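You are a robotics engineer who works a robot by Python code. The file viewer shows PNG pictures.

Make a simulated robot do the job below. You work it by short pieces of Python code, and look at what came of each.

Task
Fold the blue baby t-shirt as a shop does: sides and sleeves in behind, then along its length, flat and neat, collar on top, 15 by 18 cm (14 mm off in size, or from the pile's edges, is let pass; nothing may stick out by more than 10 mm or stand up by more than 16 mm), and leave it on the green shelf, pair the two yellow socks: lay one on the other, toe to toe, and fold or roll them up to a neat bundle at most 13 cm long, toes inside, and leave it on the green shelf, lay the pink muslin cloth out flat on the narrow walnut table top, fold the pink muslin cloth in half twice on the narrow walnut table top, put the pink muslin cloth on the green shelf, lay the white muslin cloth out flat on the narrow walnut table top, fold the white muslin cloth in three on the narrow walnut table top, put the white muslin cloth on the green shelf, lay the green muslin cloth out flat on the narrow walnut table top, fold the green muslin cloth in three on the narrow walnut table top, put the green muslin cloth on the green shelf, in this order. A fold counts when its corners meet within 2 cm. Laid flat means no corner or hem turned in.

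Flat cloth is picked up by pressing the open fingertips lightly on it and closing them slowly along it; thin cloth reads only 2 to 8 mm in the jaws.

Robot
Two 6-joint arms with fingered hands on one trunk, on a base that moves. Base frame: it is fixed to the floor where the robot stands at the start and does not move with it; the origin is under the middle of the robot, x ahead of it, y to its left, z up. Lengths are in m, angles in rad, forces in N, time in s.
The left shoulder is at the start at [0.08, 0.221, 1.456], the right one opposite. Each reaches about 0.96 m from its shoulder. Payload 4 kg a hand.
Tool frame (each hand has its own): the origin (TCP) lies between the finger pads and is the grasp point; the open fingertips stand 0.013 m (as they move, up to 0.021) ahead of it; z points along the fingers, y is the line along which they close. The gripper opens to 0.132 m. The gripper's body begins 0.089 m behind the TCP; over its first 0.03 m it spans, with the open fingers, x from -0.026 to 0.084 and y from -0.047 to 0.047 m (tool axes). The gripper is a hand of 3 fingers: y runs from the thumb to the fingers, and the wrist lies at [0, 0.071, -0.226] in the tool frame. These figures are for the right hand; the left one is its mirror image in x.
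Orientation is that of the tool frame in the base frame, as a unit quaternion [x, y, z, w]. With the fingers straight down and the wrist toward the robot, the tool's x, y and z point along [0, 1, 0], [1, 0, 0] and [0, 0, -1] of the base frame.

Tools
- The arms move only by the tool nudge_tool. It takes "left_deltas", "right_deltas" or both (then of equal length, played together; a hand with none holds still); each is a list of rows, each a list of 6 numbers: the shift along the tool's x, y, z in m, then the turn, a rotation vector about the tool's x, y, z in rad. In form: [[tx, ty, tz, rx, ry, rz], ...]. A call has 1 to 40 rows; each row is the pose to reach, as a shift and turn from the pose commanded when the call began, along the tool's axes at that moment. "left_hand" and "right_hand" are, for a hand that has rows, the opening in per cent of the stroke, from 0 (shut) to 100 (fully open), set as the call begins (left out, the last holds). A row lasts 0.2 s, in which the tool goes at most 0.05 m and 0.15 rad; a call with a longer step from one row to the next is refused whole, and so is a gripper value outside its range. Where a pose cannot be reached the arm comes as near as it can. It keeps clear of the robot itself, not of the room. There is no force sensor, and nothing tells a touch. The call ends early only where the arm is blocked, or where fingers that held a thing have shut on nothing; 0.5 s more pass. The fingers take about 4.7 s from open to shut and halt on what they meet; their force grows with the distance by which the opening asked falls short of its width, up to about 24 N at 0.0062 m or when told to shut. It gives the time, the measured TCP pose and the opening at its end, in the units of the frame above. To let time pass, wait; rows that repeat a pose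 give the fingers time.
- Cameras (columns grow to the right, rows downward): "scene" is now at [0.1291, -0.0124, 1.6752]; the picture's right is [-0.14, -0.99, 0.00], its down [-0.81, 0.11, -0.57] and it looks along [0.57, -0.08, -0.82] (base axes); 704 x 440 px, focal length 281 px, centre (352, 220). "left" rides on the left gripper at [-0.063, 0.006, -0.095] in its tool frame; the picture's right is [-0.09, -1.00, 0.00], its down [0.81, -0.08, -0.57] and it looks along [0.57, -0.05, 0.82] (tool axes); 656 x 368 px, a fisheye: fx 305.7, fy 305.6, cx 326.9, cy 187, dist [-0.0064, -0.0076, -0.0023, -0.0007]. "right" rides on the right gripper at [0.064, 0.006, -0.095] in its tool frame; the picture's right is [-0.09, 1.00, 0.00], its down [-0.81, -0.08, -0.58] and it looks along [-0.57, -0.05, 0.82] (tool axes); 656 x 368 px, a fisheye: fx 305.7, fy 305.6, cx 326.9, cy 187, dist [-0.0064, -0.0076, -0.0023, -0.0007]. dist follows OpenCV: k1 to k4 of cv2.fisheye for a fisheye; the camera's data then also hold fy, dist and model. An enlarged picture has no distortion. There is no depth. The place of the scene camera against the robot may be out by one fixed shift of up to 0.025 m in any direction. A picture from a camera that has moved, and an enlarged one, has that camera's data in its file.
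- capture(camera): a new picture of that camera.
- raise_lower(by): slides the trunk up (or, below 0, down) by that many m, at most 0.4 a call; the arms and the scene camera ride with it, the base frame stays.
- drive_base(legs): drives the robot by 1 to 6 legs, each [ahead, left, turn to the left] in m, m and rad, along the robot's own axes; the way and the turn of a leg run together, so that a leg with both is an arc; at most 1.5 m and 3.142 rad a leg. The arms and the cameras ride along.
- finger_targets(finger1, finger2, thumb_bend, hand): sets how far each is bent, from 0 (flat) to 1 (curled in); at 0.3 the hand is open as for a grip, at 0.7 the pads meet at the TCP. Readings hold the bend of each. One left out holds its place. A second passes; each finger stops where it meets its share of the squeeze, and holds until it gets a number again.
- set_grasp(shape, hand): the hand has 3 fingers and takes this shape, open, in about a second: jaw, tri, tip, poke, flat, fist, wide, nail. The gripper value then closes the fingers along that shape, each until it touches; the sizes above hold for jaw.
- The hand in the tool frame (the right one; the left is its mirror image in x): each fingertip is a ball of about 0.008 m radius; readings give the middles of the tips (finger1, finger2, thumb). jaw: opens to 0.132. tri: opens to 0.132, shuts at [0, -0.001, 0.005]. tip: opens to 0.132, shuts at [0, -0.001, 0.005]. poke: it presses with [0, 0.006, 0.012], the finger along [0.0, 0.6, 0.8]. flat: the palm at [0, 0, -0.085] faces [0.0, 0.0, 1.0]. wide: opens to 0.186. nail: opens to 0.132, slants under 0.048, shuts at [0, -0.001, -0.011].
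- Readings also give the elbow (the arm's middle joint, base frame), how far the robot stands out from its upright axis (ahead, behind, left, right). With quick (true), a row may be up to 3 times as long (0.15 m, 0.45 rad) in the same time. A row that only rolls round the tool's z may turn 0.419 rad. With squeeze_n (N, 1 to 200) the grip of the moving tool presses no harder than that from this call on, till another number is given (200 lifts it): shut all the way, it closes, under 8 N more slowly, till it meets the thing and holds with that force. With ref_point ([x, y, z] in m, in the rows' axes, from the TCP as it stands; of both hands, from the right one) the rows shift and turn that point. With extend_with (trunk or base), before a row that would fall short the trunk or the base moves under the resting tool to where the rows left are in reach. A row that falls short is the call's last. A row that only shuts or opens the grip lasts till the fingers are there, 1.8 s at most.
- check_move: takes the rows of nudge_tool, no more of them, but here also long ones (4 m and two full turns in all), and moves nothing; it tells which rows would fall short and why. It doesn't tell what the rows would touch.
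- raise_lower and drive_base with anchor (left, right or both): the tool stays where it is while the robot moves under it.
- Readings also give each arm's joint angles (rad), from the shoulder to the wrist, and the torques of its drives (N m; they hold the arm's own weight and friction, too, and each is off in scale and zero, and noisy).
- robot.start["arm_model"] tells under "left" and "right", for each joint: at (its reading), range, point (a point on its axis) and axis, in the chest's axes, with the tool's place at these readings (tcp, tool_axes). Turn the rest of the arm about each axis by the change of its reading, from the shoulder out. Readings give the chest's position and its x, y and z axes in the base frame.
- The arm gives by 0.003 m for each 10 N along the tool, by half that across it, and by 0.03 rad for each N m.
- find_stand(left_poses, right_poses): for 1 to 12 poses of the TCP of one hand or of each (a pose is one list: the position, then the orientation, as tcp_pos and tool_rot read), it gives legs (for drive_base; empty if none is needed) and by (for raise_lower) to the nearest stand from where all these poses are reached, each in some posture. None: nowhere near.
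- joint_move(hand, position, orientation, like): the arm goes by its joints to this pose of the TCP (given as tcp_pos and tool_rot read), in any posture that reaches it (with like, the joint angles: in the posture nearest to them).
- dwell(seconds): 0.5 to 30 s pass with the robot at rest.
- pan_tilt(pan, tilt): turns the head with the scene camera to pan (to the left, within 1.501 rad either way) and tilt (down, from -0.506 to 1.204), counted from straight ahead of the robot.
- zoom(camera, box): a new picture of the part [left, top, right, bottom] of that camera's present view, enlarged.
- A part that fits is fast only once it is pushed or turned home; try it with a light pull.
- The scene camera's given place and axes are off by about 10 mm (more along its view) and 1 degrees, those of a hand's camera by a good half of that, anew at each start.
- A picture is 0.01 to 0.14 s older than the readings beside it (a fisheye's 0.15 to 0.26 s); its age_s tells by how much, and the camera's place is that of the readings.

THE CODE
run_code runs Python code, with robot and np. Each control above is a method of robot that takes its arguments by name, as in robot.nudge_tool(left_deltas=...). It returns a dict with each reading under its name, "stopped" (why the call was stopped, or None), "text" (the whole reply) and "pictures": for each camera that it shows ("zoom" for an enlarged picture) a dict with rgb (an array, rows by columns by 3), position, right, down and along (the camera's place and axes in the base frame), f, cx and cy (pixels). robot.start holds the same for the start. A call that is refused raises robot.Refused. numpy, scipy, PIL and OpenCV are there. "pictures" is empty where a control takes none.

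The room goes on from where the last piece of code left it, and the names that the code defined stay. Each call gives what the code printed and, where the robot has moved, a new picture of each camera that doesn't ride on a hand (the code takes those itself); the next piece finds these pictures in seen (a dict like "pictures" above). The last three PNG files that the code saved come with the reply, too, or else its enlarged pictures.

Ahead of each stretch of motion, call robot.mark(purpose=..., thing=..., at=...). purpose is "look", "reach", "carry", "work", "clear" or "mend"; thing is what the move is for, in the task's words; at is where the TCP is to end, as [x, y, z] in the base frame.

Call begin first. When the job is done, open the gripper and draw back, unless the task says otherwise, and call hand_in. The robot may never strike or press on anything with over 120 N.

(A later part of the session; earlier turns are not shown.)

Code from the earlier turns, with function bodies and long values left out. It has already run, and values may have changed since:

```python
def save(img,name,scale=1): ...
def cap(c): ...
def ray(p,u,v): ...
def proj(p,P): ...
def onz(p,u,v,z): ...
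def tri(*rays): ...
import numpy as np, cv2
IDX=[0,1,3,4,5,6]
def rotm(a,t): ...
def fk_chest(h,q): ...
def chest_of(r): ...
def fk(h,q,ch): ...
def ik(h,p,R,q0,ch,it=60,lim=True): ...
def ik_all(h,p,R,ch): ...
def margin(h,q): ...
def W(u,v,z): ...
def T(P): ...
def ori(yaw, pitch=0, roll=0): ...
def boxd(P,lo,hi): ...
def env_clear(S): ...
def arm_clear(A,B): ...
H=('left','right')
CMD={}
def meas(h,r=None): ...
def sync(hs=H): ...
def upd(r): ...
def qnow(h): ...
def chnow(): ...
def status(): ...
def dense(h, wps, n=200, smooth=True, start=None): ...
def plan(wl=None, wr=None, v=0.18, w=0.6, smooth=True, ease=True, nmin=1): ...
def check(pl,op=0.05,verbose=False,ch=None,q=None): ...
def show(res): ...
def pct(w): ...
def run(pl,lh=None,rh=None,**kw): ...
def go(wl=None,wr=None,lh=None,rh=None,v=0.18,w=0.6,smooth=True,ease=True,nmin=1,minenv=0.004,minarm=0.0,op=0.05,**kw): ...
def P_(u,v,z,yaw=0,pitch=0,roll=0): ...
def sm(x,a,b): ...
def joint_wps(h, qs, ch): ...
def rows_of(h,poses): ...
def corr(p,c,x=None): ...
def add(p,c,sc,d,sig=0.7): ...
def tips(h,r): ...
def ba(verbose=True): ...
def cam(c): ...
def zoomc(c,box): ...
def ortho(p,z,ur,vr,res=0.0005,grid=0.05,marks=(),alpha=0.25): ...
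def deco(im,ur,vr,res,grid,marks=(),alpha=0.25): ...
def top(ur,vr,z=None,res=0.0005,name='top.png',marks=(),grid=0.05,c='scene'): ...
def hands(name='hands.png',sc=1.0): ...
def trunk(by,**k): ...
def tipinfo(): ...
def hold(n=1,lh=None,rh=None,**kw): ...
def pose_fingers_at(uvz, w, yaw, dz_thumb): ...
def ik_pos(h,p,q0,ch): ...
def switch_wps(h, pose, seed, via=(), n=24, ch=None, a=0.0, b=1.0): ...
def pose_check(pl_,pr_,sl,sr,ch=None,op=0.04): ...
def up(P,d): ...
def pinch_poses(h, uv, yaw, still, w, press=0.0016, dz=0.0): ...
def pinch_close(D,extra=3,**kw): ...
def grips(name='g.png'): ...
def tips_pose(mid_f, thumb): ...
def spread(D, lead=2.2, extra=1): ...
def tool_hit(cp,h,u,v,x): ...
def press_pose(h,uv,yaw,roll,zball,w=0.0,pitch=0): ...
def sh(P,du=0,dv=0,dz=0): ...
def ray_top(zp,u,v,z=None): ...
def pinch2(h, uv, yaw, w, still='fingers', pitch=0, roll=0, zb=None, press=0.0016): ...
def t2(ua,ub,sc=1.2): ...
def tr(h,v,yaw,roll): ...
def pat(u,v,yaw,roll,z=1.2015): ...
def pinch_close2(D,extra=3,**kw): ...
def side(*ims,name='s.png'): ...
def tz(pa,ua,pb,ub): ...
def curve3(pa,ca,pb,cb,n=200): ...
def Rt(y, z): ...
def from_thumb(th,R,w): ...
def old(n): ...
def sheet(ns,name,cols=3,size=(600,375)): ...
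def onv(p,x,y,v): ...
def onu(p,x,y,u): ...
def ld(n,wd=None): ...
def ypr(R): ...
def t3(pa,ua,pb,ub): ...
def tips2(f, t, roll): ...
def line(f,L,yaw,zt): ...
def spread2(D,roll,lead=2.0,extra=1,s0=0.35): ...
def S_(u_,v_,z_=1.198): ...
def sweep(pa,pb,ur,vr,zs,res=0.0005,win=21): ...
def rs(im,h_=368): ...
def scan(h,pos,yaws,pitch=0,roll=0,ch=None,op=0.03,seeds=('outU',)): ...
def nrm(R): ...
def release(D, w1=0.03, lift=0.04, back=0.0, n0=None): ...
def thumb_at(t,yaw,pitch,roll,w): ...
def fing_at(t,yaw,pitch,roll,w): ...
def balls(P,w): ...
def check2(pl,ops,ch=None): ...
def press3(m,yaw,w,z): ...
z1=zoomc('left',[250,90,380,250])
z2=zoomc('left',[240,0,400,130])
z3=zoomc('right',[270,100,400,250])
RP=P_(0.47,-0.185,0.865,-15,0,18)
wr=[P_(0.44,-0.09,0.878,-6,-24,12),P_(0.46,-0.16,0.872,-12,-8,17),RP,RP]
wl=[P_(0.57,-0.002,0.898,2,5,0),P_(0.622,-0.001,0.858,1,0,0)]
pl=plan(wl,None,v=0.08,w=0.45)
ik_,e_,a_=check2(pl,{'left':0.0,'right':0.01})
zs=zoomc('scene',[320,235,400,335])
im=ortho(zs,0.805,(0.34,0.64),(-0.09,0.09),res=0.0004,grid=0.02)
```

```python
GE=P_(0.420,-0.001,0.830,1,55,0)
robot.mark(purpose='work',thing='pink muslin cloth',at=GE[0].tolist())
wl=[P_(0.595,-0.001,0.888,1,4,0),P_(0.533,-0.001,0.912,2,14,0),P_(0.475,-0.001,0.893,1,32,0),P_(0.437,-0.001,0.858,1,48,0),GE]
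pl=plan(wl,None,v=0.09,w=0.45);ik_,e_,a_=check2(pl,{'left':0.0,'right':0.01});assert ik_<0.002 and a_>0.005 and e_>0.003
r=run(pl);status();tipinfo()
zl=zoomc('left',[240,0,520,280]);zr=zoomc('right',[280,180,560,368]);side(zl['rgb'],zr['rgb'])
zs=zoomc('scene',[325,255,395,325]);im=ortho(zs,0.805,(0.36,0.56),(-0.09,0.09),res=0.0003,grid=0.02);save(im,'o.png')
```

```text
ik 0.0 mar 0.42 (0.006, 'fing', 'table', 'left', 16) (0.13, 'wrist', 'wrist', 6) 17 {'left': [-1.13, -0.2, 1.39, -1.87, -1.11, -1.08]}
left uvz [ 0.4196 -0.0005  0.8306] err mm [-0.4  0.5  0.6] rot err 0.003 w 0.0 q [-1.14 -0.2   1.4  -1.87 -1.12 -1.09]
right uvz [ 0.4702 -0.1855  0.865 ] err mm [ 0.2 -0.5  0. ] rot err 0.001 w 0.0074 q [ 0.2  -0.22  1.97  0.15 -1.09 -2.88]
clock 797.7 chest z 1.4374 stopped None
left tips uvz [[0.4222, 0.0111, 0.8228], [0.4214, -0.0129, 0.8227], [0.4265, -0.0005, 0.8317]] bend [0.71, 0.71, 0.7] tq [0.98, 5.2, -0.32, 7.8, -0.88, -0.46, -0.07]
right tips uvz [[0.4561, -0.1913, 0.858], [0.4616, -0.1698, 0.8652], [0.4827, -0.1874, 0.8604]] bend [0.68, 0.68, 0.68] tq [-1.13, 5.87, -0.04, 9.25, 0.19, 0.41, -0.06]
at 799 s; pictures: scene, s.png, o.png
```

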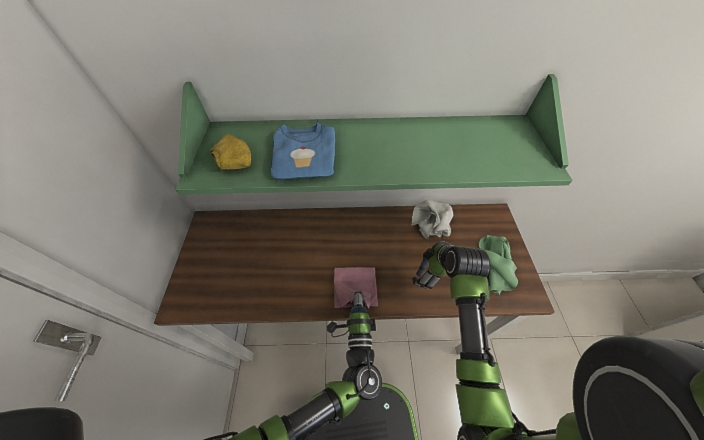

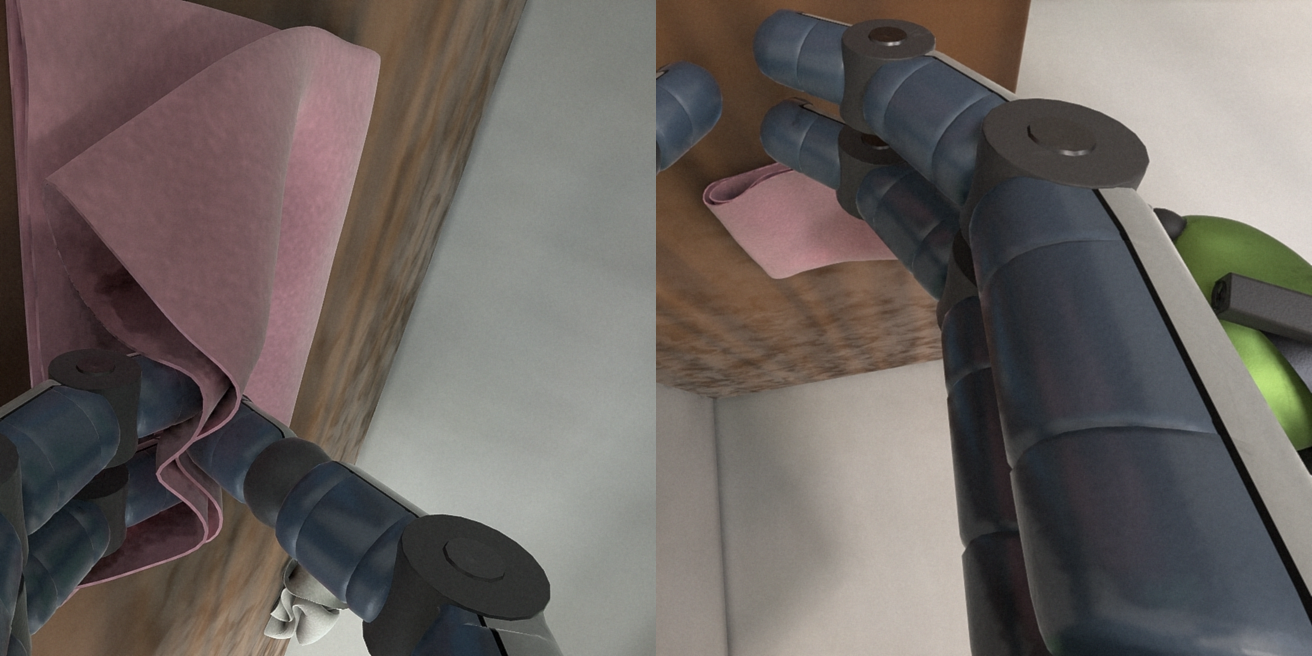

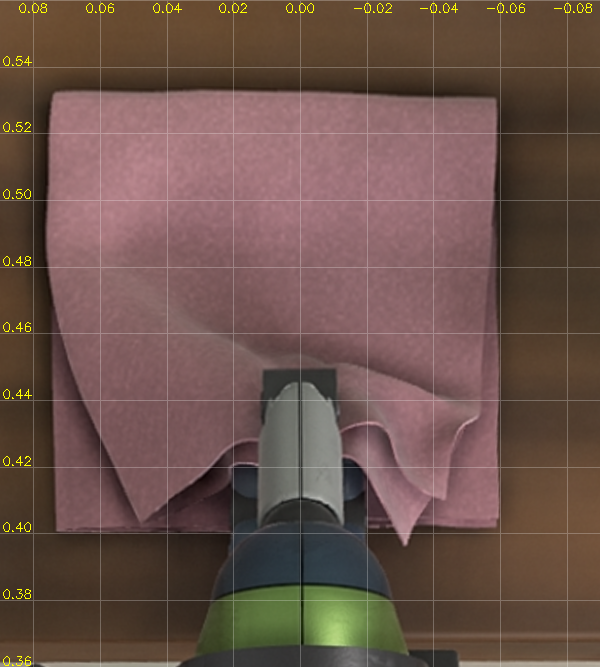

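```python
robot.mark(purpose='clear',thing='pink muslin cloth',at=W(0.37,0,0.84).tolist())
wv=0.026
Fe=fing_at((0.4215,-0.001,0.8255),1,55,0,wv)
pl={'left':[(GE[0]+(Fe[0]-GE[0])*s,GE[1]) for s in(0.3,0.5,0.7,0.9,1,1,1)]}
ik_,e_,a_=check2(pl,{'left':0.013,'right':0.01})
r=run(pl,wv,None);status();tipinfo()
zl=zoomc('left',[220,0,500,280]);save(zl['rgb'],'zl.png')
zs=zoomc('scene',[325,255,395,325]);im=ortho(zs,0.805,(0.36,0.56),(-0.09,0.09),res=0.0003,grid=0.02);save(im,'o.png')
```

```text
ik 0.0 mar 0.75 (0.006, 'fing', 'table', 'left', 0) (0.147, 'wrist', 'fore', 4) 7 {'left': [-1.1, -0.2, 1.45, -1.86, -1.07, -1.13]}
left uvz [0.4291 0.0004 0.8468] err mm [-0.7  1.1  0.8] rot err 0.003 w 0.0269 q [-1.11 -0.21  1.46 -1.86 -1.08 -1.14]
right uvz [ 0.4702 -0.1854  0.865 ] err mm [ 0.2 -0.4  0. ] rot err 0.001 w 0.0074 q [ 0.2  -0.22  1.97  0.15 -1.09 -2.88]
clock 800.1 chest z 1.4374 stopped None
left tips uvz [[0.4213, 0.0125, 0.8266], [0.4218, -0.0124, 0.8258], [0.4448, 0.0002, 0.8626]] bend [0.62, 0.62, 0.62] tq [1.11, 4.45, -0.13, 8.32, -0.96, -0.34, -0.05]
right tips uvz [[0.4561, -0.1912, 0.858], [0.4616, -0.1697, 0.8652], [0.4826, -0.1873, 0.8604]] bend [0.68, 0.68, 0.68] tq [-1.42, 6.52, -0.2, 8.59, 0.1, 0.48, -0.03]
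at 800 s; pictures: scene, zl.png, o.png
```

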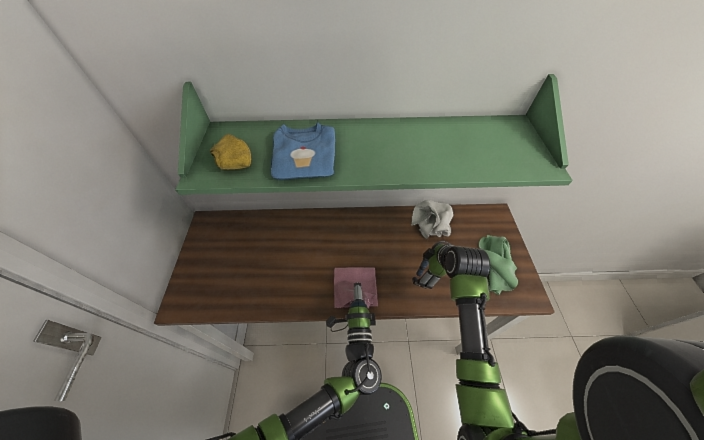

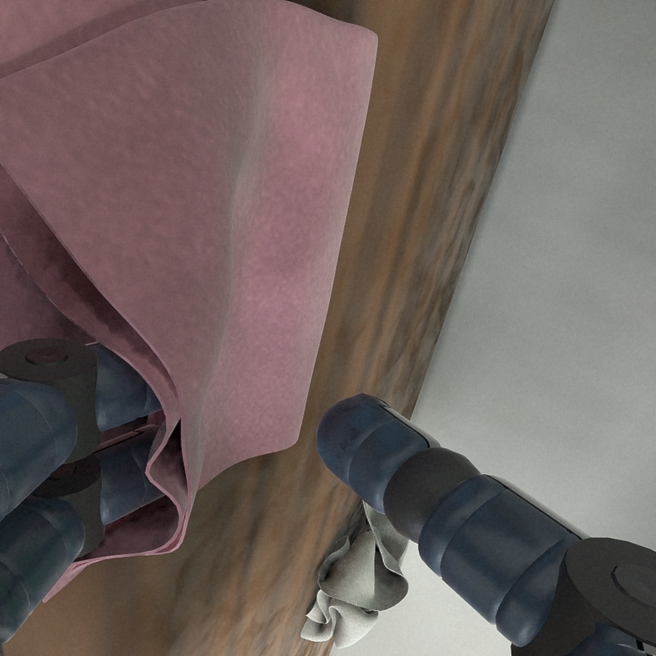

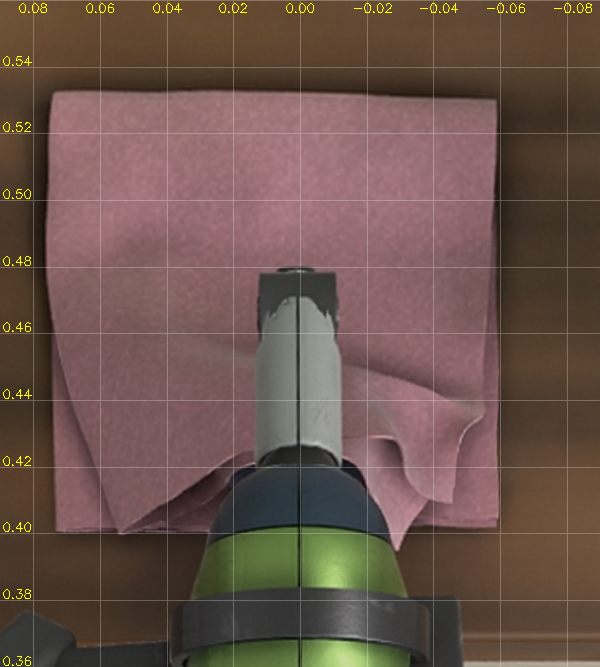

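```python
wl=[fing_at((0.417,-0.010,0.8175),1,46,0,wv),fing_at((0.412,-0.032,0.8165),1,42,0,wv),fing_at((0.398,-0.038,0.817),1,42,0,wv),fing_at((0.372,-0.036,0.824),1,42,0,wv)]
pl=plan(wl,None,v=0.04,w=0.35);ik_,e_,a_=check2(pl,{'left':wv,'right':0.01});assert ik_<0.002 and a_>0.005 and e_>0.003
r=run(pl);status()
zl=zoomc('left',[220,0,500,280]);save(zl['rgb'],'zl.png',1.3)
zs=zoomc('scene',[325,255,395,325]);im=ortho(zs,0.805,(0.36,0.56),(-0.09,0.09),res=0.0003,grid=0.02);save(im,'o.png')
```

```text
ik 0.0 mar 0.64 (0.007, 'fing', 'table', 'left', 2) (0.094, 'wrist', 'fore', 11) 13 {'left': [-1.23, -0.2, 1.58, -1.5, -1.12, -1.42]}
left uvz [ 0.3846 -0.0349  0.8426] err mm [-0.1  0.7  0.5] rot err 0.007 w 0.0269 q [-1.24 -0.2   1.58 -1.51 -1.13 -1.42]
right uvz [ 0.4702 -0.1855  0.8651] err mm [ 0.2 -0.5  0.1] rot err 0.001 w 0.0074 q [ 0.2  -0.22  1.97  0.15 -1.09 -2.88]
clock 803.1 chest z 1.4374 stopped None
at 803 s; pictures: scene, zl.png, o.png
```

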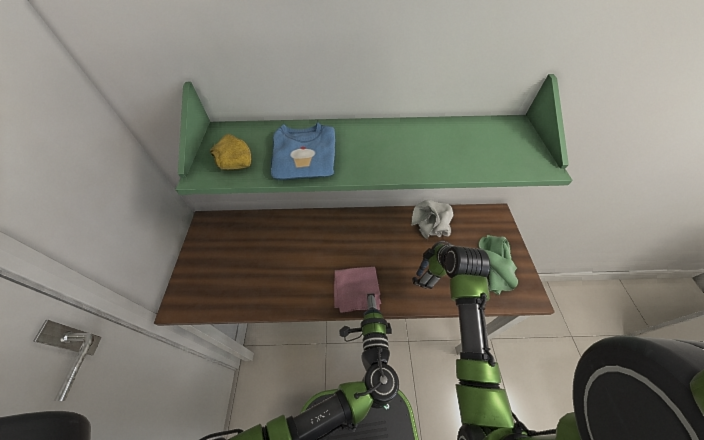

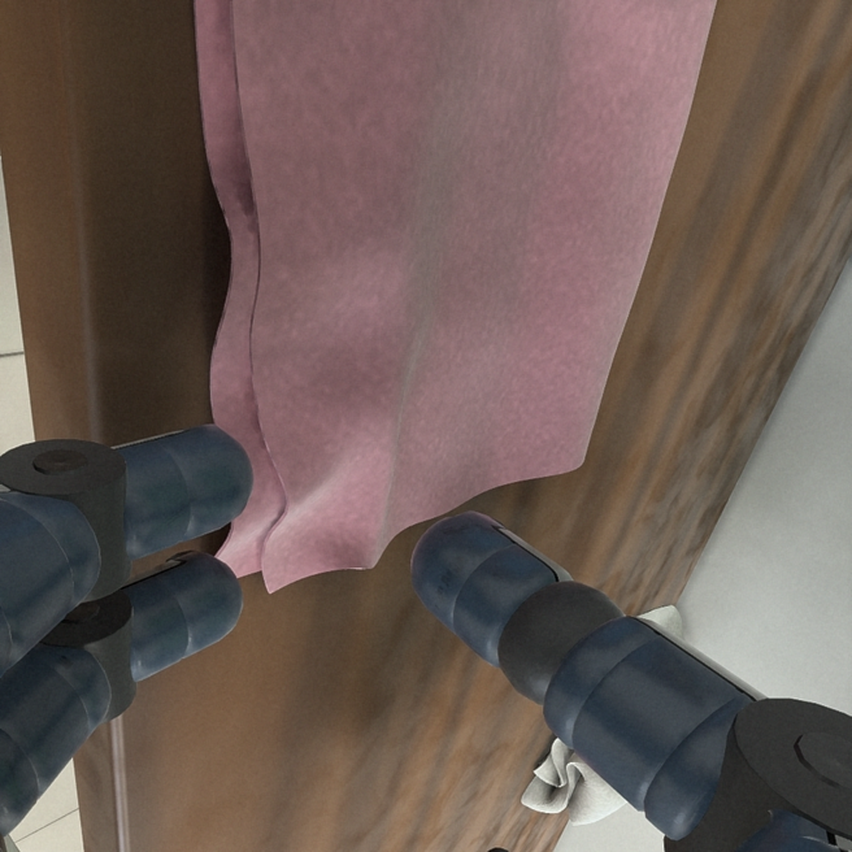

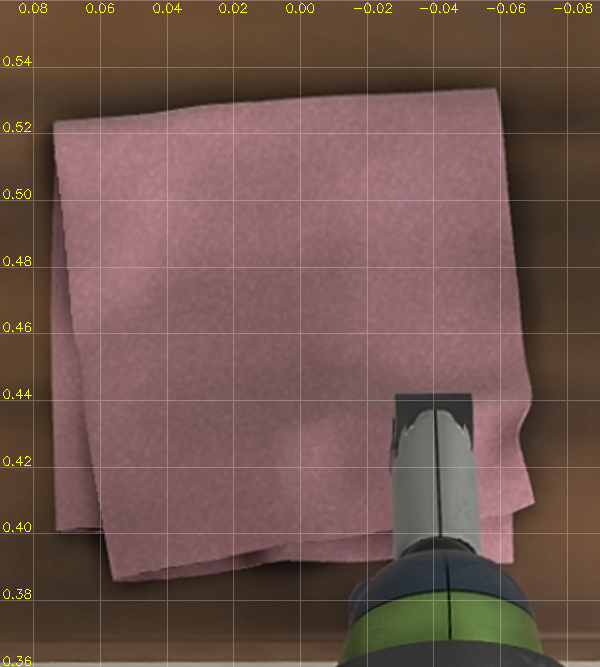

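```python
E0=fing_at((0.3925,0.033,0.8101),5,18,0,wv);E1=fing_at((0.3965,0.046,0.8101),1,18,0,wv)
print(balls(E0,wv),balls(E1,wv))
robot.mark(purpose='work',thing='pink muslin cloth',at=E1[0].tolist())
wl=[fing_at((0.378,-0.005,0.836),3,32,0,wv),up(E0,0.014),E0]
pl=plan(wl,None,v=0.08,w=0.5);keep=CMD['left'];CMD['left']=E0
p2=plan([E1],None,v=0.02,w=0.15);CMD['left']=E1;p3=plan([up(E1,0.01),fing_at((0.385,0.085,0.85),10,16,-8,wv)],None,v=0.08);CMD['left']=keep
pl['left']+=[E0]+p2['left']+[E1]+p3['left']
ik_,e_,a_=check2(pl,{'left':wv,'right':0.01});assert ik_<0.002 and a_>0.005 and e_>0.003
r=run(pl);status()
zl=zoomc('left',[240,60,540,340]);save(zl['rgb'][::-1,::-1],'zl.png',1.3)
zs=zoomc('scene',[325,255,395,325]);im=ortho(zs,0.805,(0.36,0.56),(-0.09,0.09),res=0.0003,grid=0.02);save(im,'o.png')
```

```text
[[0.394, 0.0211, 0.8106], [0.392, 0.045, 0.8099], [0.4334, 0.0368, 0.8244]] [[0.3972, 0.034, 0.8103], [0.3968, 0.058, 0.8102], [0.4376, 0.0468, 0.8245]]
ik 0.0 mar 0.58 (0.011, 'fing', 'table', 'left', 7) (0.096, 'wrist', 'fore', 0) 22 {'left': [-0.6, -0.35, 1.98, -0.56, -0.82, -2.21]}
left uvz [0.4033 0.0896 0.8611] err mm [-0.8  0.2  1. ] rot err 0.001 w 0.0267 q [-0.61 -0.36  2.   -0.57 -0.82 -2.2 ]
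right uvz [ 0.4702 -0.1853  0.8651] err mm [ 0.2 -0.3  0.1] rot err 0.001 w 0.0074 q [ 0.2  -0.22  1.97  0.15 -1.09 -2.88]
clock 808.1 chest z 1.4374 stopped None
at 808 s; pictures: scene, zl.png, o.png
```

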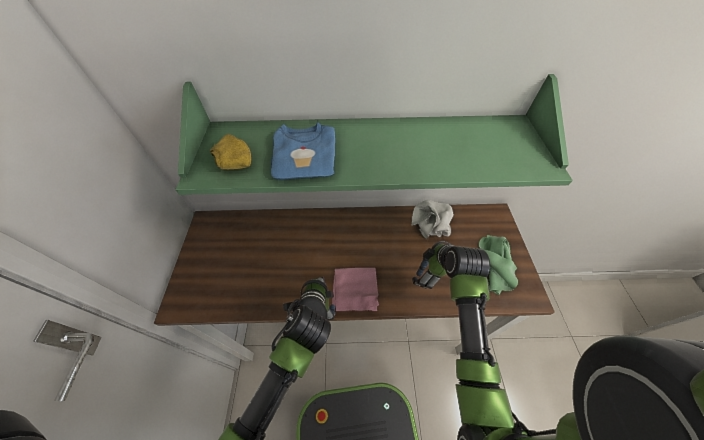

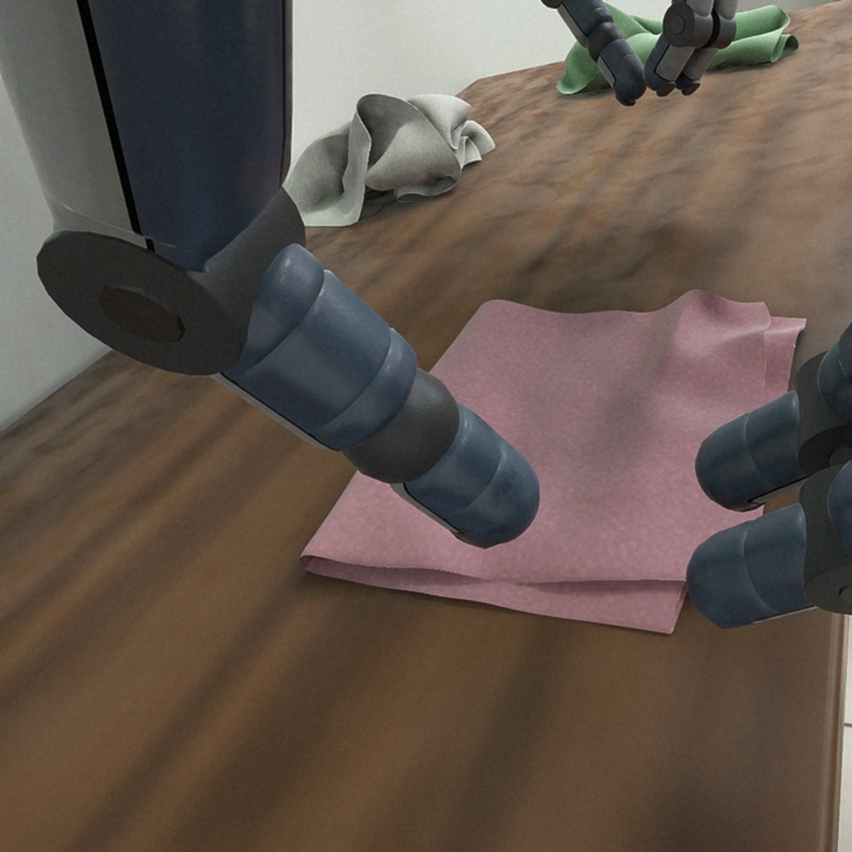

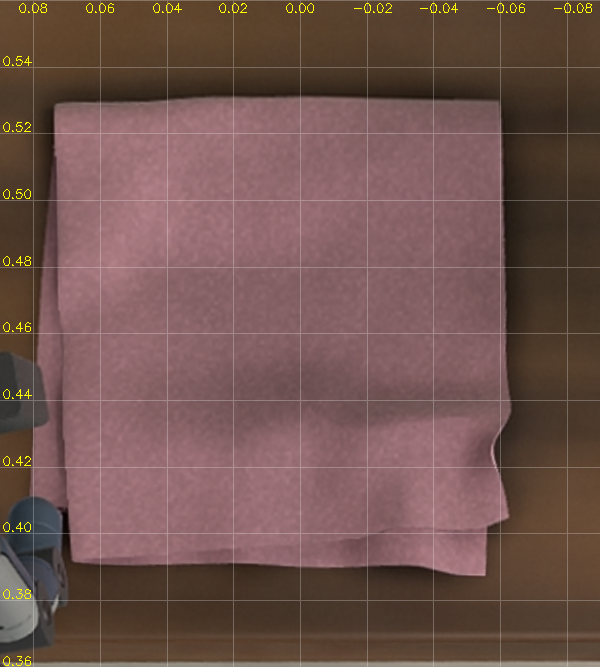

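```python
def fl(p,s=1.3):return (656-p[0]/s,656-p[1]/s)
def sp(u,v,zp=None):return tuple(proj(zp or zs,W(u,v,0.805)))
for nm,pl_,uv in(('L1',(765,301),(0.4045,-0.0625)),('L2',(806,318),(0.3872,-0.0557)),('hump',(698,290),(0.425,-0.058)),('lowleft',(672,632),(0.407,0.081)),('farright',(492,299),(0.5295,-0.060)),('vertex',(301,557),(0.529,0.0735))):
    print(nm,t3(zl,fl(pl_),zs,sp(*uv)))
zr=zoomc('right',[280,180,560,368]);save(zr['rgb'][::-1,::-1],'zr.png',1.4)
```

```text
L1 (array([ 0.4038, -0.0623,  0.8074]), 0.1)
L2 (array([ 0.3882, -0.0559,  0.8029]), 0.4)
hump (array([ 0.4241, -0.0567,  0.8165]), 2.9)
lowleft (array([0.4071, 0.081 , 0.8051]), 0.1)
farright (array([ 0.5199, -0.0597,  0.8192]), 2.9)
vertex (array([0.5257, 0.0727, 0.8108]), 0.7)
at 808 s; pictures: zr.png
```

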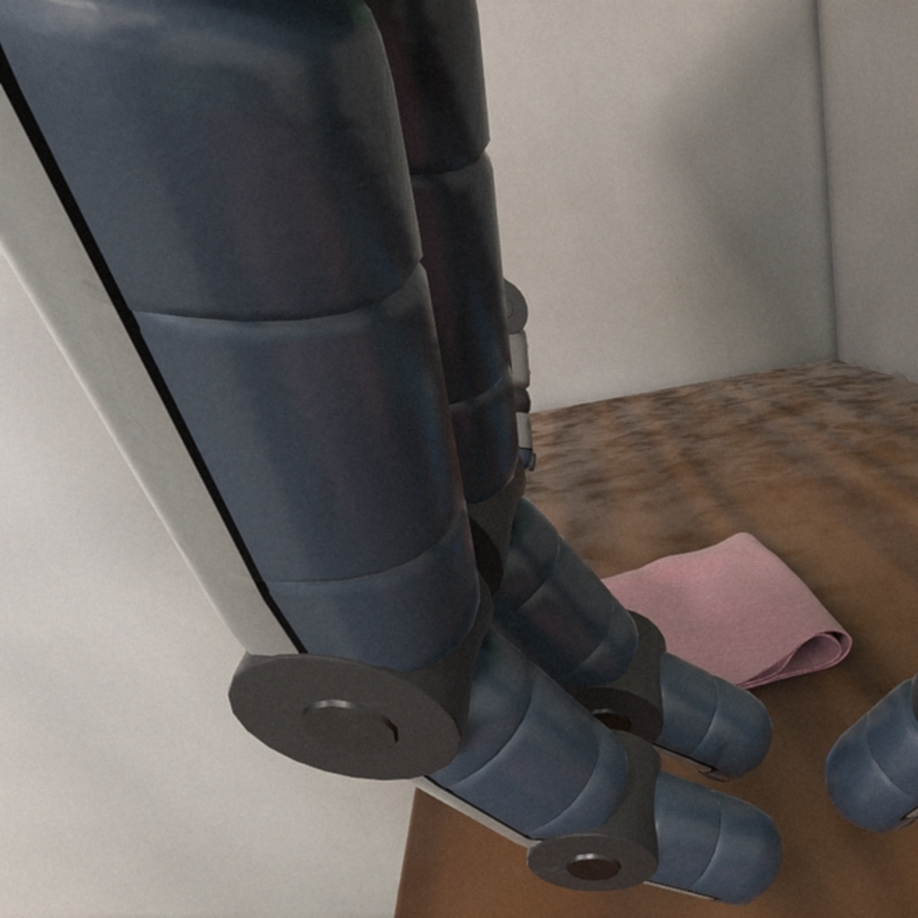

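```python
PR=fing_at((0.3935,-0.024,0.8097),-6,18,0,0.026);print(balls(PR,0.026))
T0=thumb_at((0.414,0.0775,0.8104),8,-12,-4,wv);T1=thumb_at((0.401,0.0735,0.8104),8,-12,-4,wv);print(balls(T0,wv))
robot.mark(purpose='work',thing='pink muslin cloth',at=T1[0].tolist())
wl=[thumb_at((0.425,0.085,0.85),9,2,-6,wv),up(T0,0.014),T0];wr=[P_(0.43,-0.08,0.858,-10,12,8),up(PR,0.014),PR]
pl=plan(wl,wr,v=0.1,w=0.5);keep=dict(CMD);CMD['left']=T0;CMD['right']=PR
p2=plan([T1],[PR],v=0.02,w=0.15);CMD.update(keep)
for h in H:pl[h]+=[pl[h][-1]]+p2[h]+[p2[h][-1]]
CMD['left']=T1;CMD['right']=PR
p3=plan([up(T1,0.012),thumb_at((0.385,0.10,0.845),12,8,-10,wv)],[up(PR,0.012),fing_at((0.40,-0.045,0.85),-6,12,4,0.026)],v=0.07);CMD.update(keep)
for h in H:pl[h]+=p3[h]
ik_,e_,a_=check2(pl,{'left':wv,'right':0.026});assert ik_<0.002 and a_>0.003 and e_>0.003
r=run(pl,None,0.026);status()
zl=zoomc('left',[240,60,540,340]);zr=zoomc('right',[160,30,480,310]);side(zl['rgb'][::-1,::-1],zr['rgb'])
zs=zoomc('scene',[325,255,395,325]);im=ortho(zs,0.805,(0.36,0.56),(-0.09,0.09),res=0.0003,grid=0.02)
im2=ortho(zr,0.805,(0.36,0.56),(-0.09,0.09),res=0.0003,grid=0.02);save(np.hstack([im,im2]),'o.png')
```

```text
[[0.3928, -0.036, 0.8095], [0.3952, -0.0121, 0.8102], [0.4343, -0.0285, 0.824]]
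[[0.374, 0.0596, 0.8191], [0.3704, 0.0833, 0.8182], [0.414, 0.0775, 0.8104]]
ik 0.0 mar 0.14 (0.011, 'fing', 'table', 'right', 11) (0.025, 'wrist', 'wrist', 22) 26 {'left': [-0.58, -0.39, 2.02, -0.43, -0.92, -2.27], 'right': [-0.55, -0.34, 2.0, -0.63, -0.98, -2.19]}
left uvz [0.3625 0.0961 0.8462] err mm [-0.5 -0.1 -0.5] rot err 0.003 w 0.027 q [-0.59 -0.4   2.03 -0.44 -0.92 -2.25]
right uvz [ 0.4193 -0.0475  0.8595] err mm [-0.6  0.1  0.3] rot err 0.001 w 0.0254 q [-0.55 -0.35  2.01 -0.64 -0.99 -2.18]
clock 814.6 chest z 1.4374 stopped None
at 815 s; pictures: scene, s.png, o.png
```

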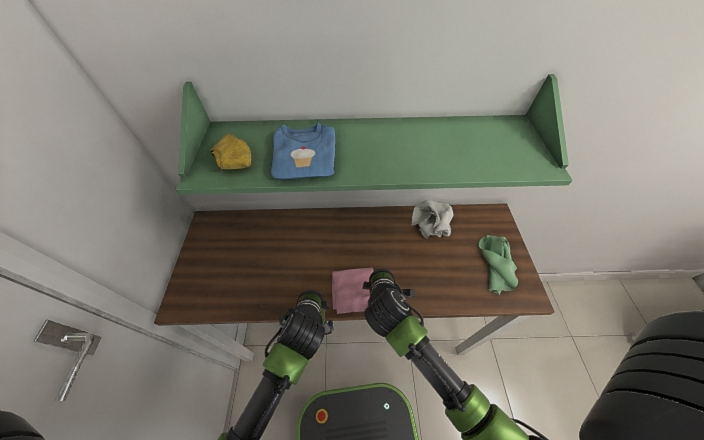

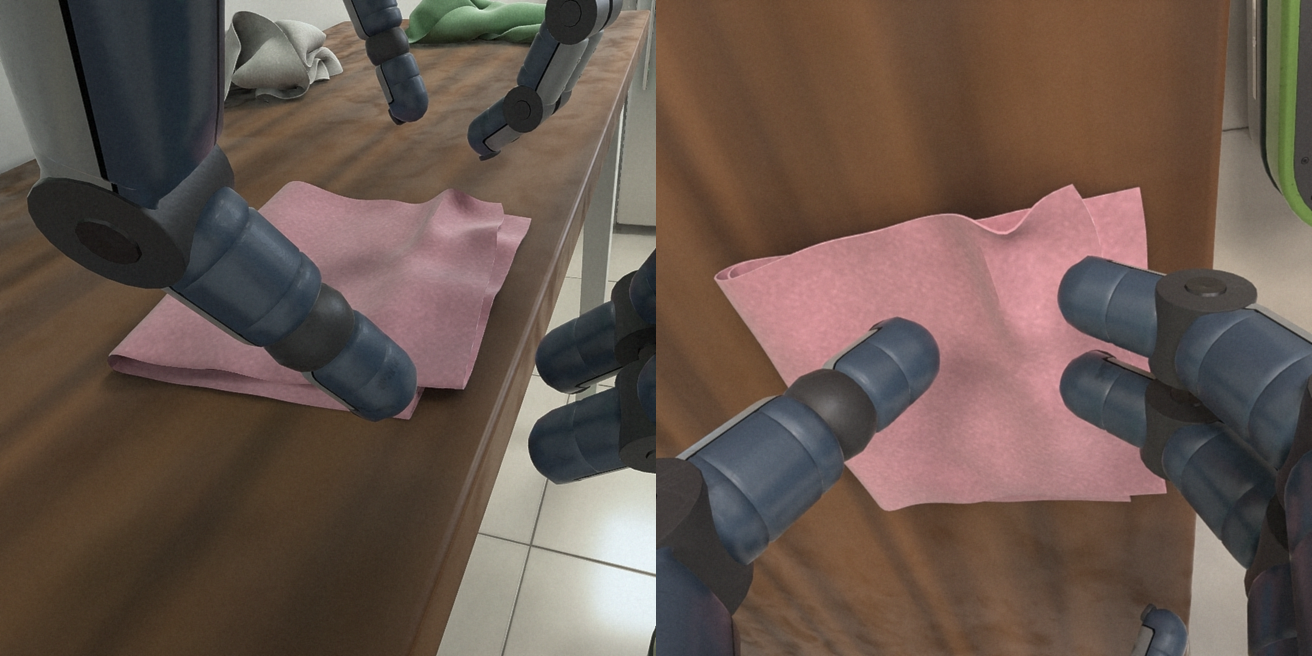

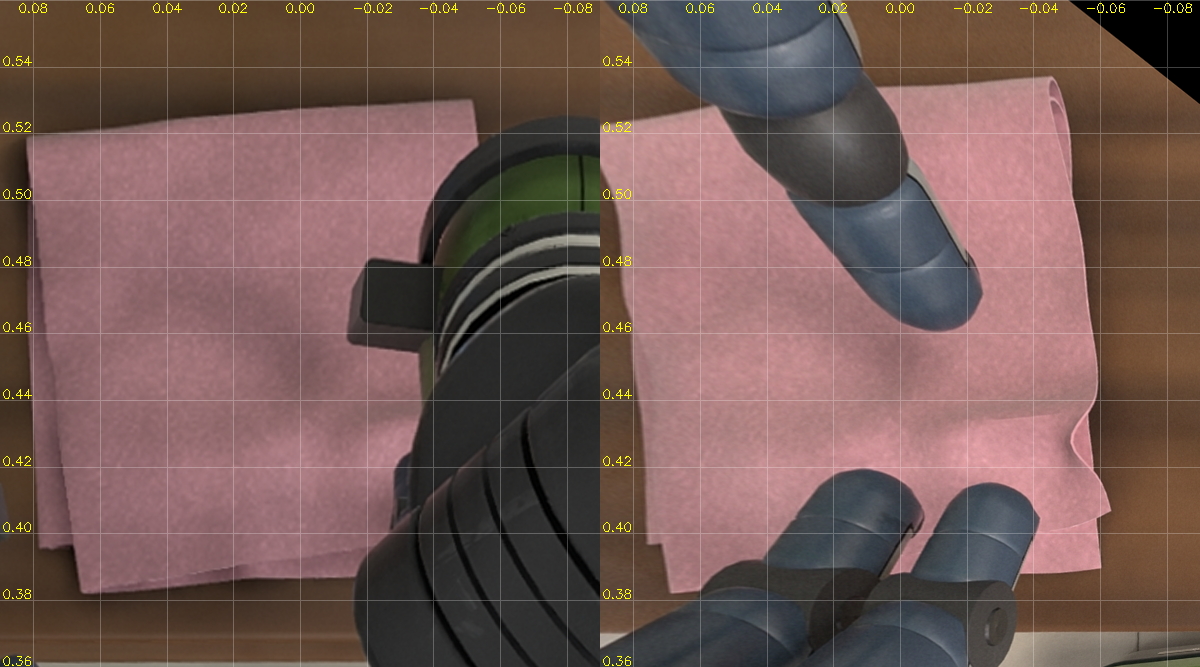

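```python
wv=0.028
D0=press3(np.array([0.480,0.008]),0,0.024,0.8117);D1=press3(np.array([0.4295,0.003]),-3.5,0.024,0.8117)
CA=fing_at((0.3575,-0.004,0.7925),2,75,0,wv)
robot.mark(purpose='reach',thing='pink muslin cloth',at=CA[0].tolist())
wl=[fing_at((0.335,0.06,0.825),8,30,-8,wv),fing_at((0.335,0.015,0.803),4,58,-3,wv),fing_at((0.349,-0.004,0.7925),2,75,0,wv),CA]
wr=[P_(0.45,-0.02,0.855,-3,6,2),up(D0,0.02),D0,D0]
pl=plan(wl,wr,v=0.09,w=0.55);keep=dict(CMD);CMD['left']=CA;CMD['right']=D0
p2=plan([CA],[D1],v=0.045,w=0.3);CMD.update(keep)
for h in H:pl[h]+=p2[h]
ik_,e_,a_=check2(pl,{'left':wv,'right':0.024});assert ik_<0.002 and a_>0.003 and e_>0.003
r=run(pl);status();tipinfo()
zl=zoomc('left',[240,20,460,260]);zr=zoomc('right',[330,0,600,280]);side(zl['rgb'],zr['rgb'])
zs=zoomc('scene',[325,265,395,335]);im=ortho(zs,0.805,(0.32,0.52),(-0.09,0.09),res=0.0003,grid=0.02);save(im,'o.png')
```

```text
ik 0.0 mar 0.32 (0.019, 'fing', 'table', 'right', 12) (0.015, 'thumb', 'fing', 21) 22 {'left': [-1.39, -0.07, 0.91, -2.06, -1.67, -0.78], 'right': [-0.58, -0.11, 1.74, -0.49, -1.15, -2.3]}
left uvz [ 0.3579 -0.0029  0.8155] err mm [-0.6  0.3 -0. ] rot err 0.004 w 0.027 q [-1.41 -0.07  0.91 -2.06 -1.69 -0.78]
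right uvz [0.4293 0.0032 0.8168] err mm [0.1 0.1 0.6] rot err 0.004 w 0.0259 q [-0.59 -0.12  1.75 -0.49 -1.15 -2.29]
clock 819.4 chest z 1.4374 stopped None
left tips uvz [[0.3575, 0.0088, 0.7937], [0.3586, -0.016, 0.7947], [0.3672, -0.0028, 0.8358]] bend [0.62, 0.62, 0.62] tq [0.68, 5.48, -0.15, 6.24, -0.75, -0.65, -0.09]
right tips uvz [[0.4069, -0.007, 0.8115], [0.4091, 0.0163, 0.8122], [0.451, 0.0021, 0.812]] bend [0.62, 0.62, 0.62] tq [-1.28, 6.97, 0.11, 7.96, -0.33, 0.04, -0.11]
at 819 s; pictures: scene, s.png, o.png
```

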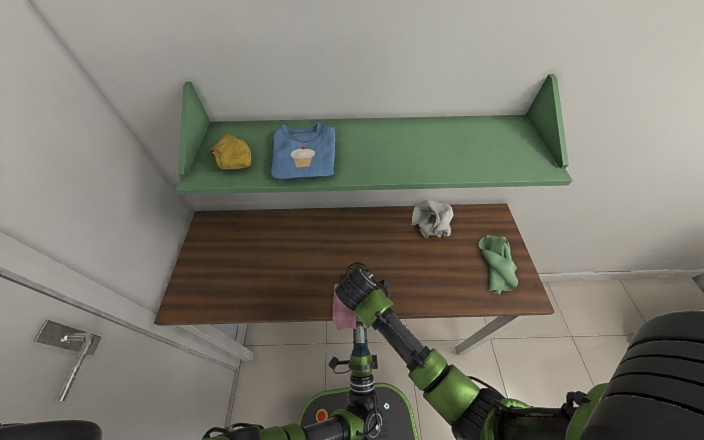

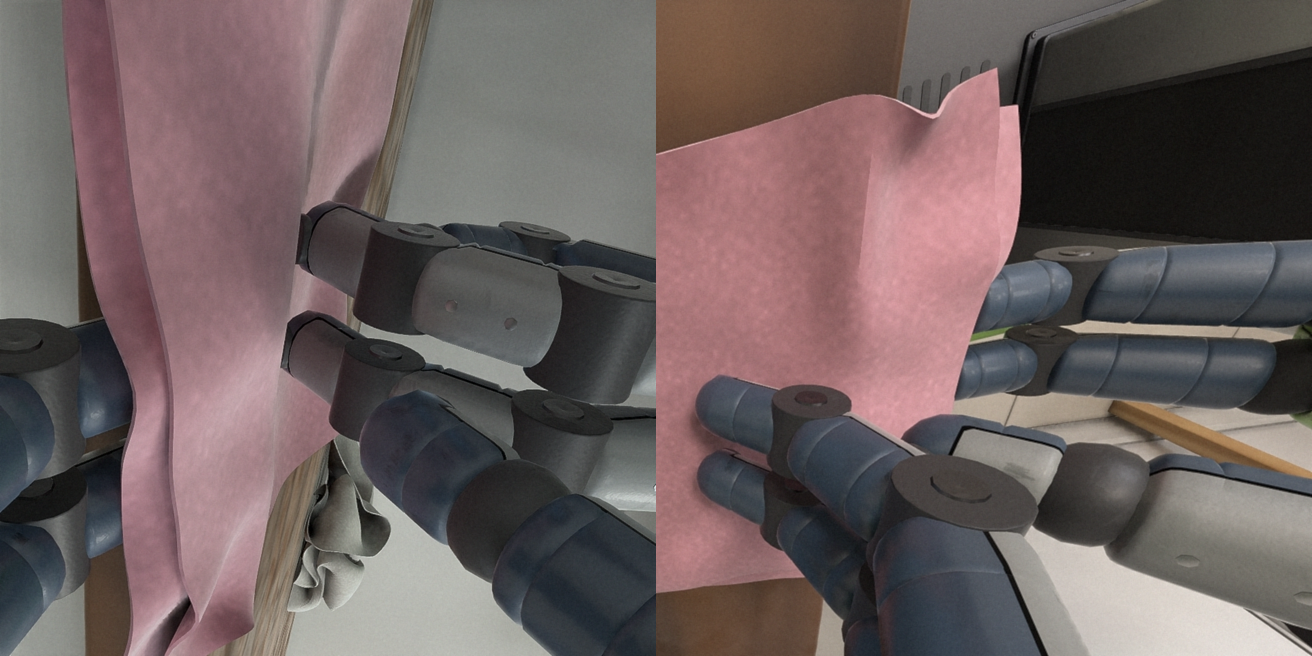

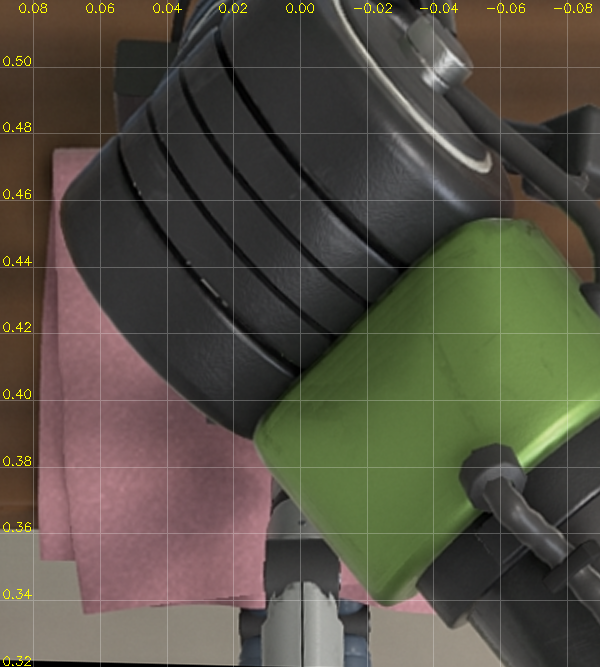

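```python
D2=press3(np.array([0.4245,0.003]),-3.5,0.024,0.8117)
r=go(None,[D2],v=0.03,op=0.025,minarm=0.003)
A=CA;B=fing_at((0.3575,-0.004,0.7965),2,75,0,-0.004)
r=pinch_close({'left':(A,B)},extra=2)
g=T(CMD['left'][0]);print(g)
robot.mark(purpose='carry',thing='pink muslin cloth',at=W(0.60,-0.04,1.215).tolist())
RP=P_(0.43,-0.24,0.90,-22,4,8)
wr=[up(D2,0.025),P_(0.445,-0.07,0.88,-8,0,6),P_(0.44,-0.17,0.895,-16,2,8),RP]
wl=[CMD['left'],CMD['left'],P_(g[0]+0.004,g[1],g[2]+0.03,2,70,0),P_(g[0]+0.03,g[1]-0.005,g[2]+0.085,2,58,0)]
pl=plan(wl,wr,v=0.13,w=0.5);ik_,e_,a_=check2(pl,{'left':0.0,'right':0.024});assert ik_<0.002 and a_>0.003 and e_>0.003
r=run(pl);status()
a,b=hands(sc=1.2)
zs=zoomc('scene',[325,255,395,325]);im=ortho(zs,0.805,(0.34,0.56),(-0.09,0.09),res=0.0003,grid=0.02);save(im,'o.png')
```

```text
[ 0.3544 -0.0038  0.8041]
ik 0.0 mar 0.17 (0.022, 'fing', 'table', 'left', 7) (0.029, 'thumb', 'fing', 0) 13 {'left': [-1.28, -0.27, 1.6, -1.81, -1.24, -1.24], 'right': [0.25, -0.34, 2.17, -0.05, -1.1, -2.84]}
left uvz [ 0.3836 -0.0089  0.8894] err mm [-0.7 -0.2  0.3] rot err 0.006 w 0.0 q [-1.29 -0.27  1.61 -1.8  -1.26 -1.24]
right uvz [ 0.4294 -0.24    0.9001] err mm [-0.6  0.   0.1] rot err 0.002 w 0.0266 q [ 0.25 -0.35  2.18 -0.04 -1.1  -2.84]
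clock 825.5 chest z 1.4374 stopped None
at 826 s; pictures: scene, hands.png, o.png
```

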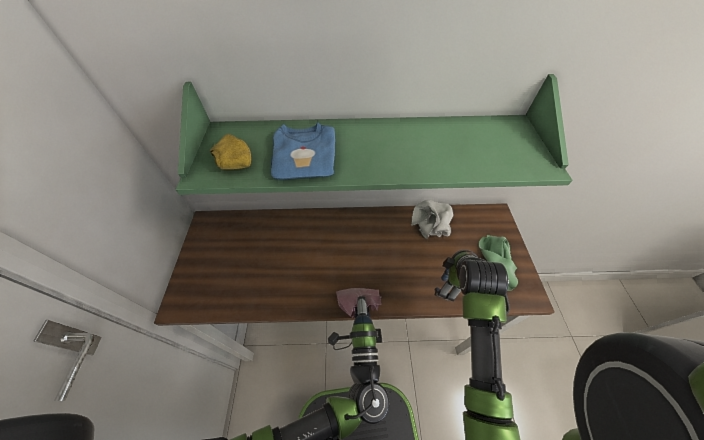

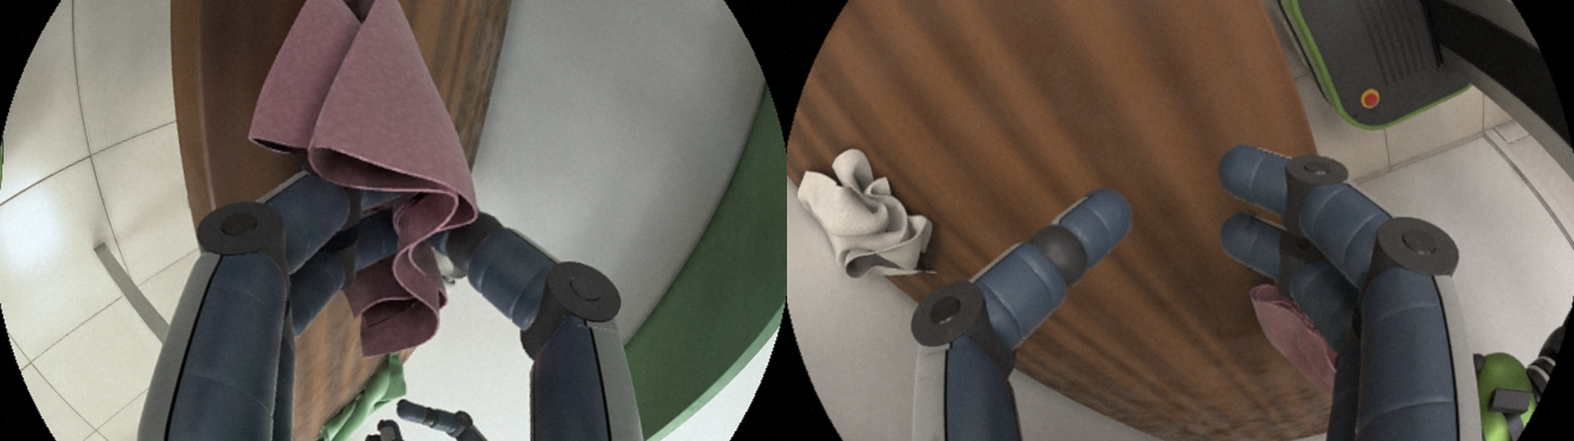

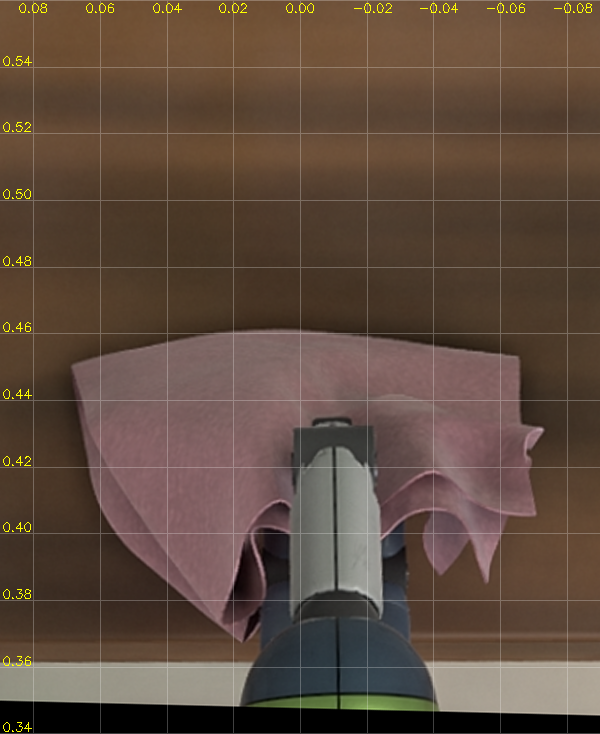

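```python
ch=chnow();chU=(ch[0]+np.array([0,0,0.145]),ch[1])
q0=qnow('left')
for pos in((0.47,-0.03,1.13),(0.48,-0.04,1.25),(0.50,-0.04,1.33),(0.60,-0.045,1.335),(0.70,-0.045,1.32),(0.66,-0.045,1.27),(0.62,-0.045,1.22)):
    s=''
    for pt in(0,15,30,45,60):
        q,e=ik('left',*P_(*pos,0,pt,0),[-0.7,0,0,1.9,-0.8,-1.3,-2.2],chU);s+=' | %d %s %s'%(pt,np.round(q[IDX][2:],1).tolist(),'ok' if e<1e-3 else 'X')
    print(pos,s)
zs=top((0.53,0.80),(-0.50,0.42),z=1.185,res=0.0008)
```

```text
(0.47, -0.03, 1.13)  | 0 [1.9, -0.4, -1.5, -2.6] ok | 15 [2.0, -0.6, -1.3, -2.5] ok | 30 [2.0, -0.9, -1.1, -2.2] ok | 45 [1.9, -1.3, -0.9, -1.9] ok | 60 [1.8, -1.8, -0.9, -1.5] ok
(0.48, -0.04, 1.25)  | 0 [2.0, -0.4, -1.8, -2.7] ok | 15 [2.1, -0.6, -1.6, -2.7] ok | 30 [2.2, -0.8, -1.3, -2.5] ok | 45 [2.1, -1.1, -1.1, -2.3] ok | 60 [2.1, -1.5, -0.9, -1.9] ok
(0.5, -0.04, 1.33)  | 0 [2.0, -0.4, -1.9, -2.8] ok | 15 [2.1, -0.6, -1.7, -2.8] ok | 30 [2.2, -0.7, -1.4, -2.7] ok | 45 [2.2, -0.9, -1.2, -2.5] ok | 60 [2.2, -1.3, -0.9, -2.2] ok
(0.6, -0.045, 1.335)  | 0 [1.6, -0.3, -1.7, -2.8] ok | 15 [1.8, -0.5, -1.6, -2.8] ok | 30 [1.9, -0.6, -1.3, -2.7] ok | 45 [2.0, -0.8, -1.0, -2.6] ok | 60 [2.0, -1.2, -0.8, -2.3] ok
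(0.7, -0.045, 1.32)  | 0 [1.2, -0.3, -1.5, -2.8] ok | 15 [1.4, -0.4, -1.3, -2.8] ok | 30 [1.6, -0.5, -1.1, -2.7] ok | 45 [1.7, -0.8, -0.9, -2.5] ok | 60 [1.7, -1.2, -0.6, -2.2] ok
(0.66, -0.045, 1.27)  | 0 [1.3, -0.3, -1.5, -2.7] ok | 15 [1.6, -0.4, -1.3, -2.7] ok | 30 [1.7, -0.6, -1.1, -2.6] ok | 45 [1.7, -0.9, -0.8, -2.4] ok | 60 [1.7, -1.3, -0.6, -2.0] ok
(0.62, -0.045, 1.22)  | 0 [1.5, -0.3, -1.5, -2.7] ok | 15 [1.6, -0.5, -1.3, -2.7] ok | 30 [1.7, -0.7, -1.0, -2.5] ok | 45 [1.8, -1.0, -0.8, -2.3] ok | 60 [1.7, -1.5, -0.7, -1.8] ok
at 829 s; pictures: top.png
```

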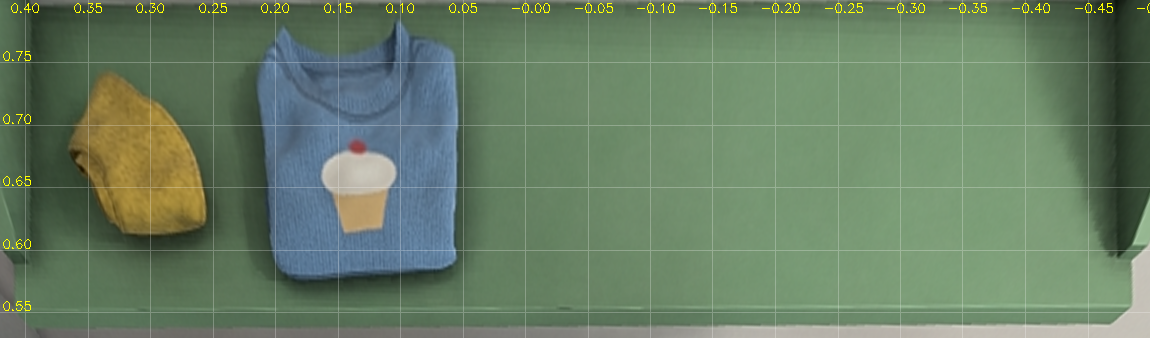

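```python
wl=[P_(0.42,-0.02,0.945,1,35,0),P_(0.465,-0.04,0.99,0,8,0)]
pl=plan(wl,None,v=0.13,w=0.6);ik_,e_,a_=check2(pl,{'left':0.0,'right':0.024});assert ik_<0.002 and a_>0.003 and e_>0.003
r=run(pl);r=trunk(0.145);status()
a,b=hands(sc=1.2)
```

```text
ik 0.0 mar 0.48 (0.069, 'fing', 'table', 'left', 0) (0.111, 'wrist', 'fore', 3) 10 {'left': [-0.82, 0.14, 1.93, -0.51, -1.4, -2.52]}
left uvz [ 0.465 -0.04   1.134] err mm [0. 0. 0.] rot err 0.0 w 0.0 q [-0.83  0.14  1.94 -0.52 -1.4  -2.52]
right uvz [ 0.4304 -0.2405  1.0445] err mm [0. 0. 0.] rot err 0.0 w 0.0266 q [ 0.25 -0.35  2.18 -0.05 -1.1  -2.84]
clock 836.7 chest z 1.5827 stopped None
at 837 s; pictures: scene, hands.png
```

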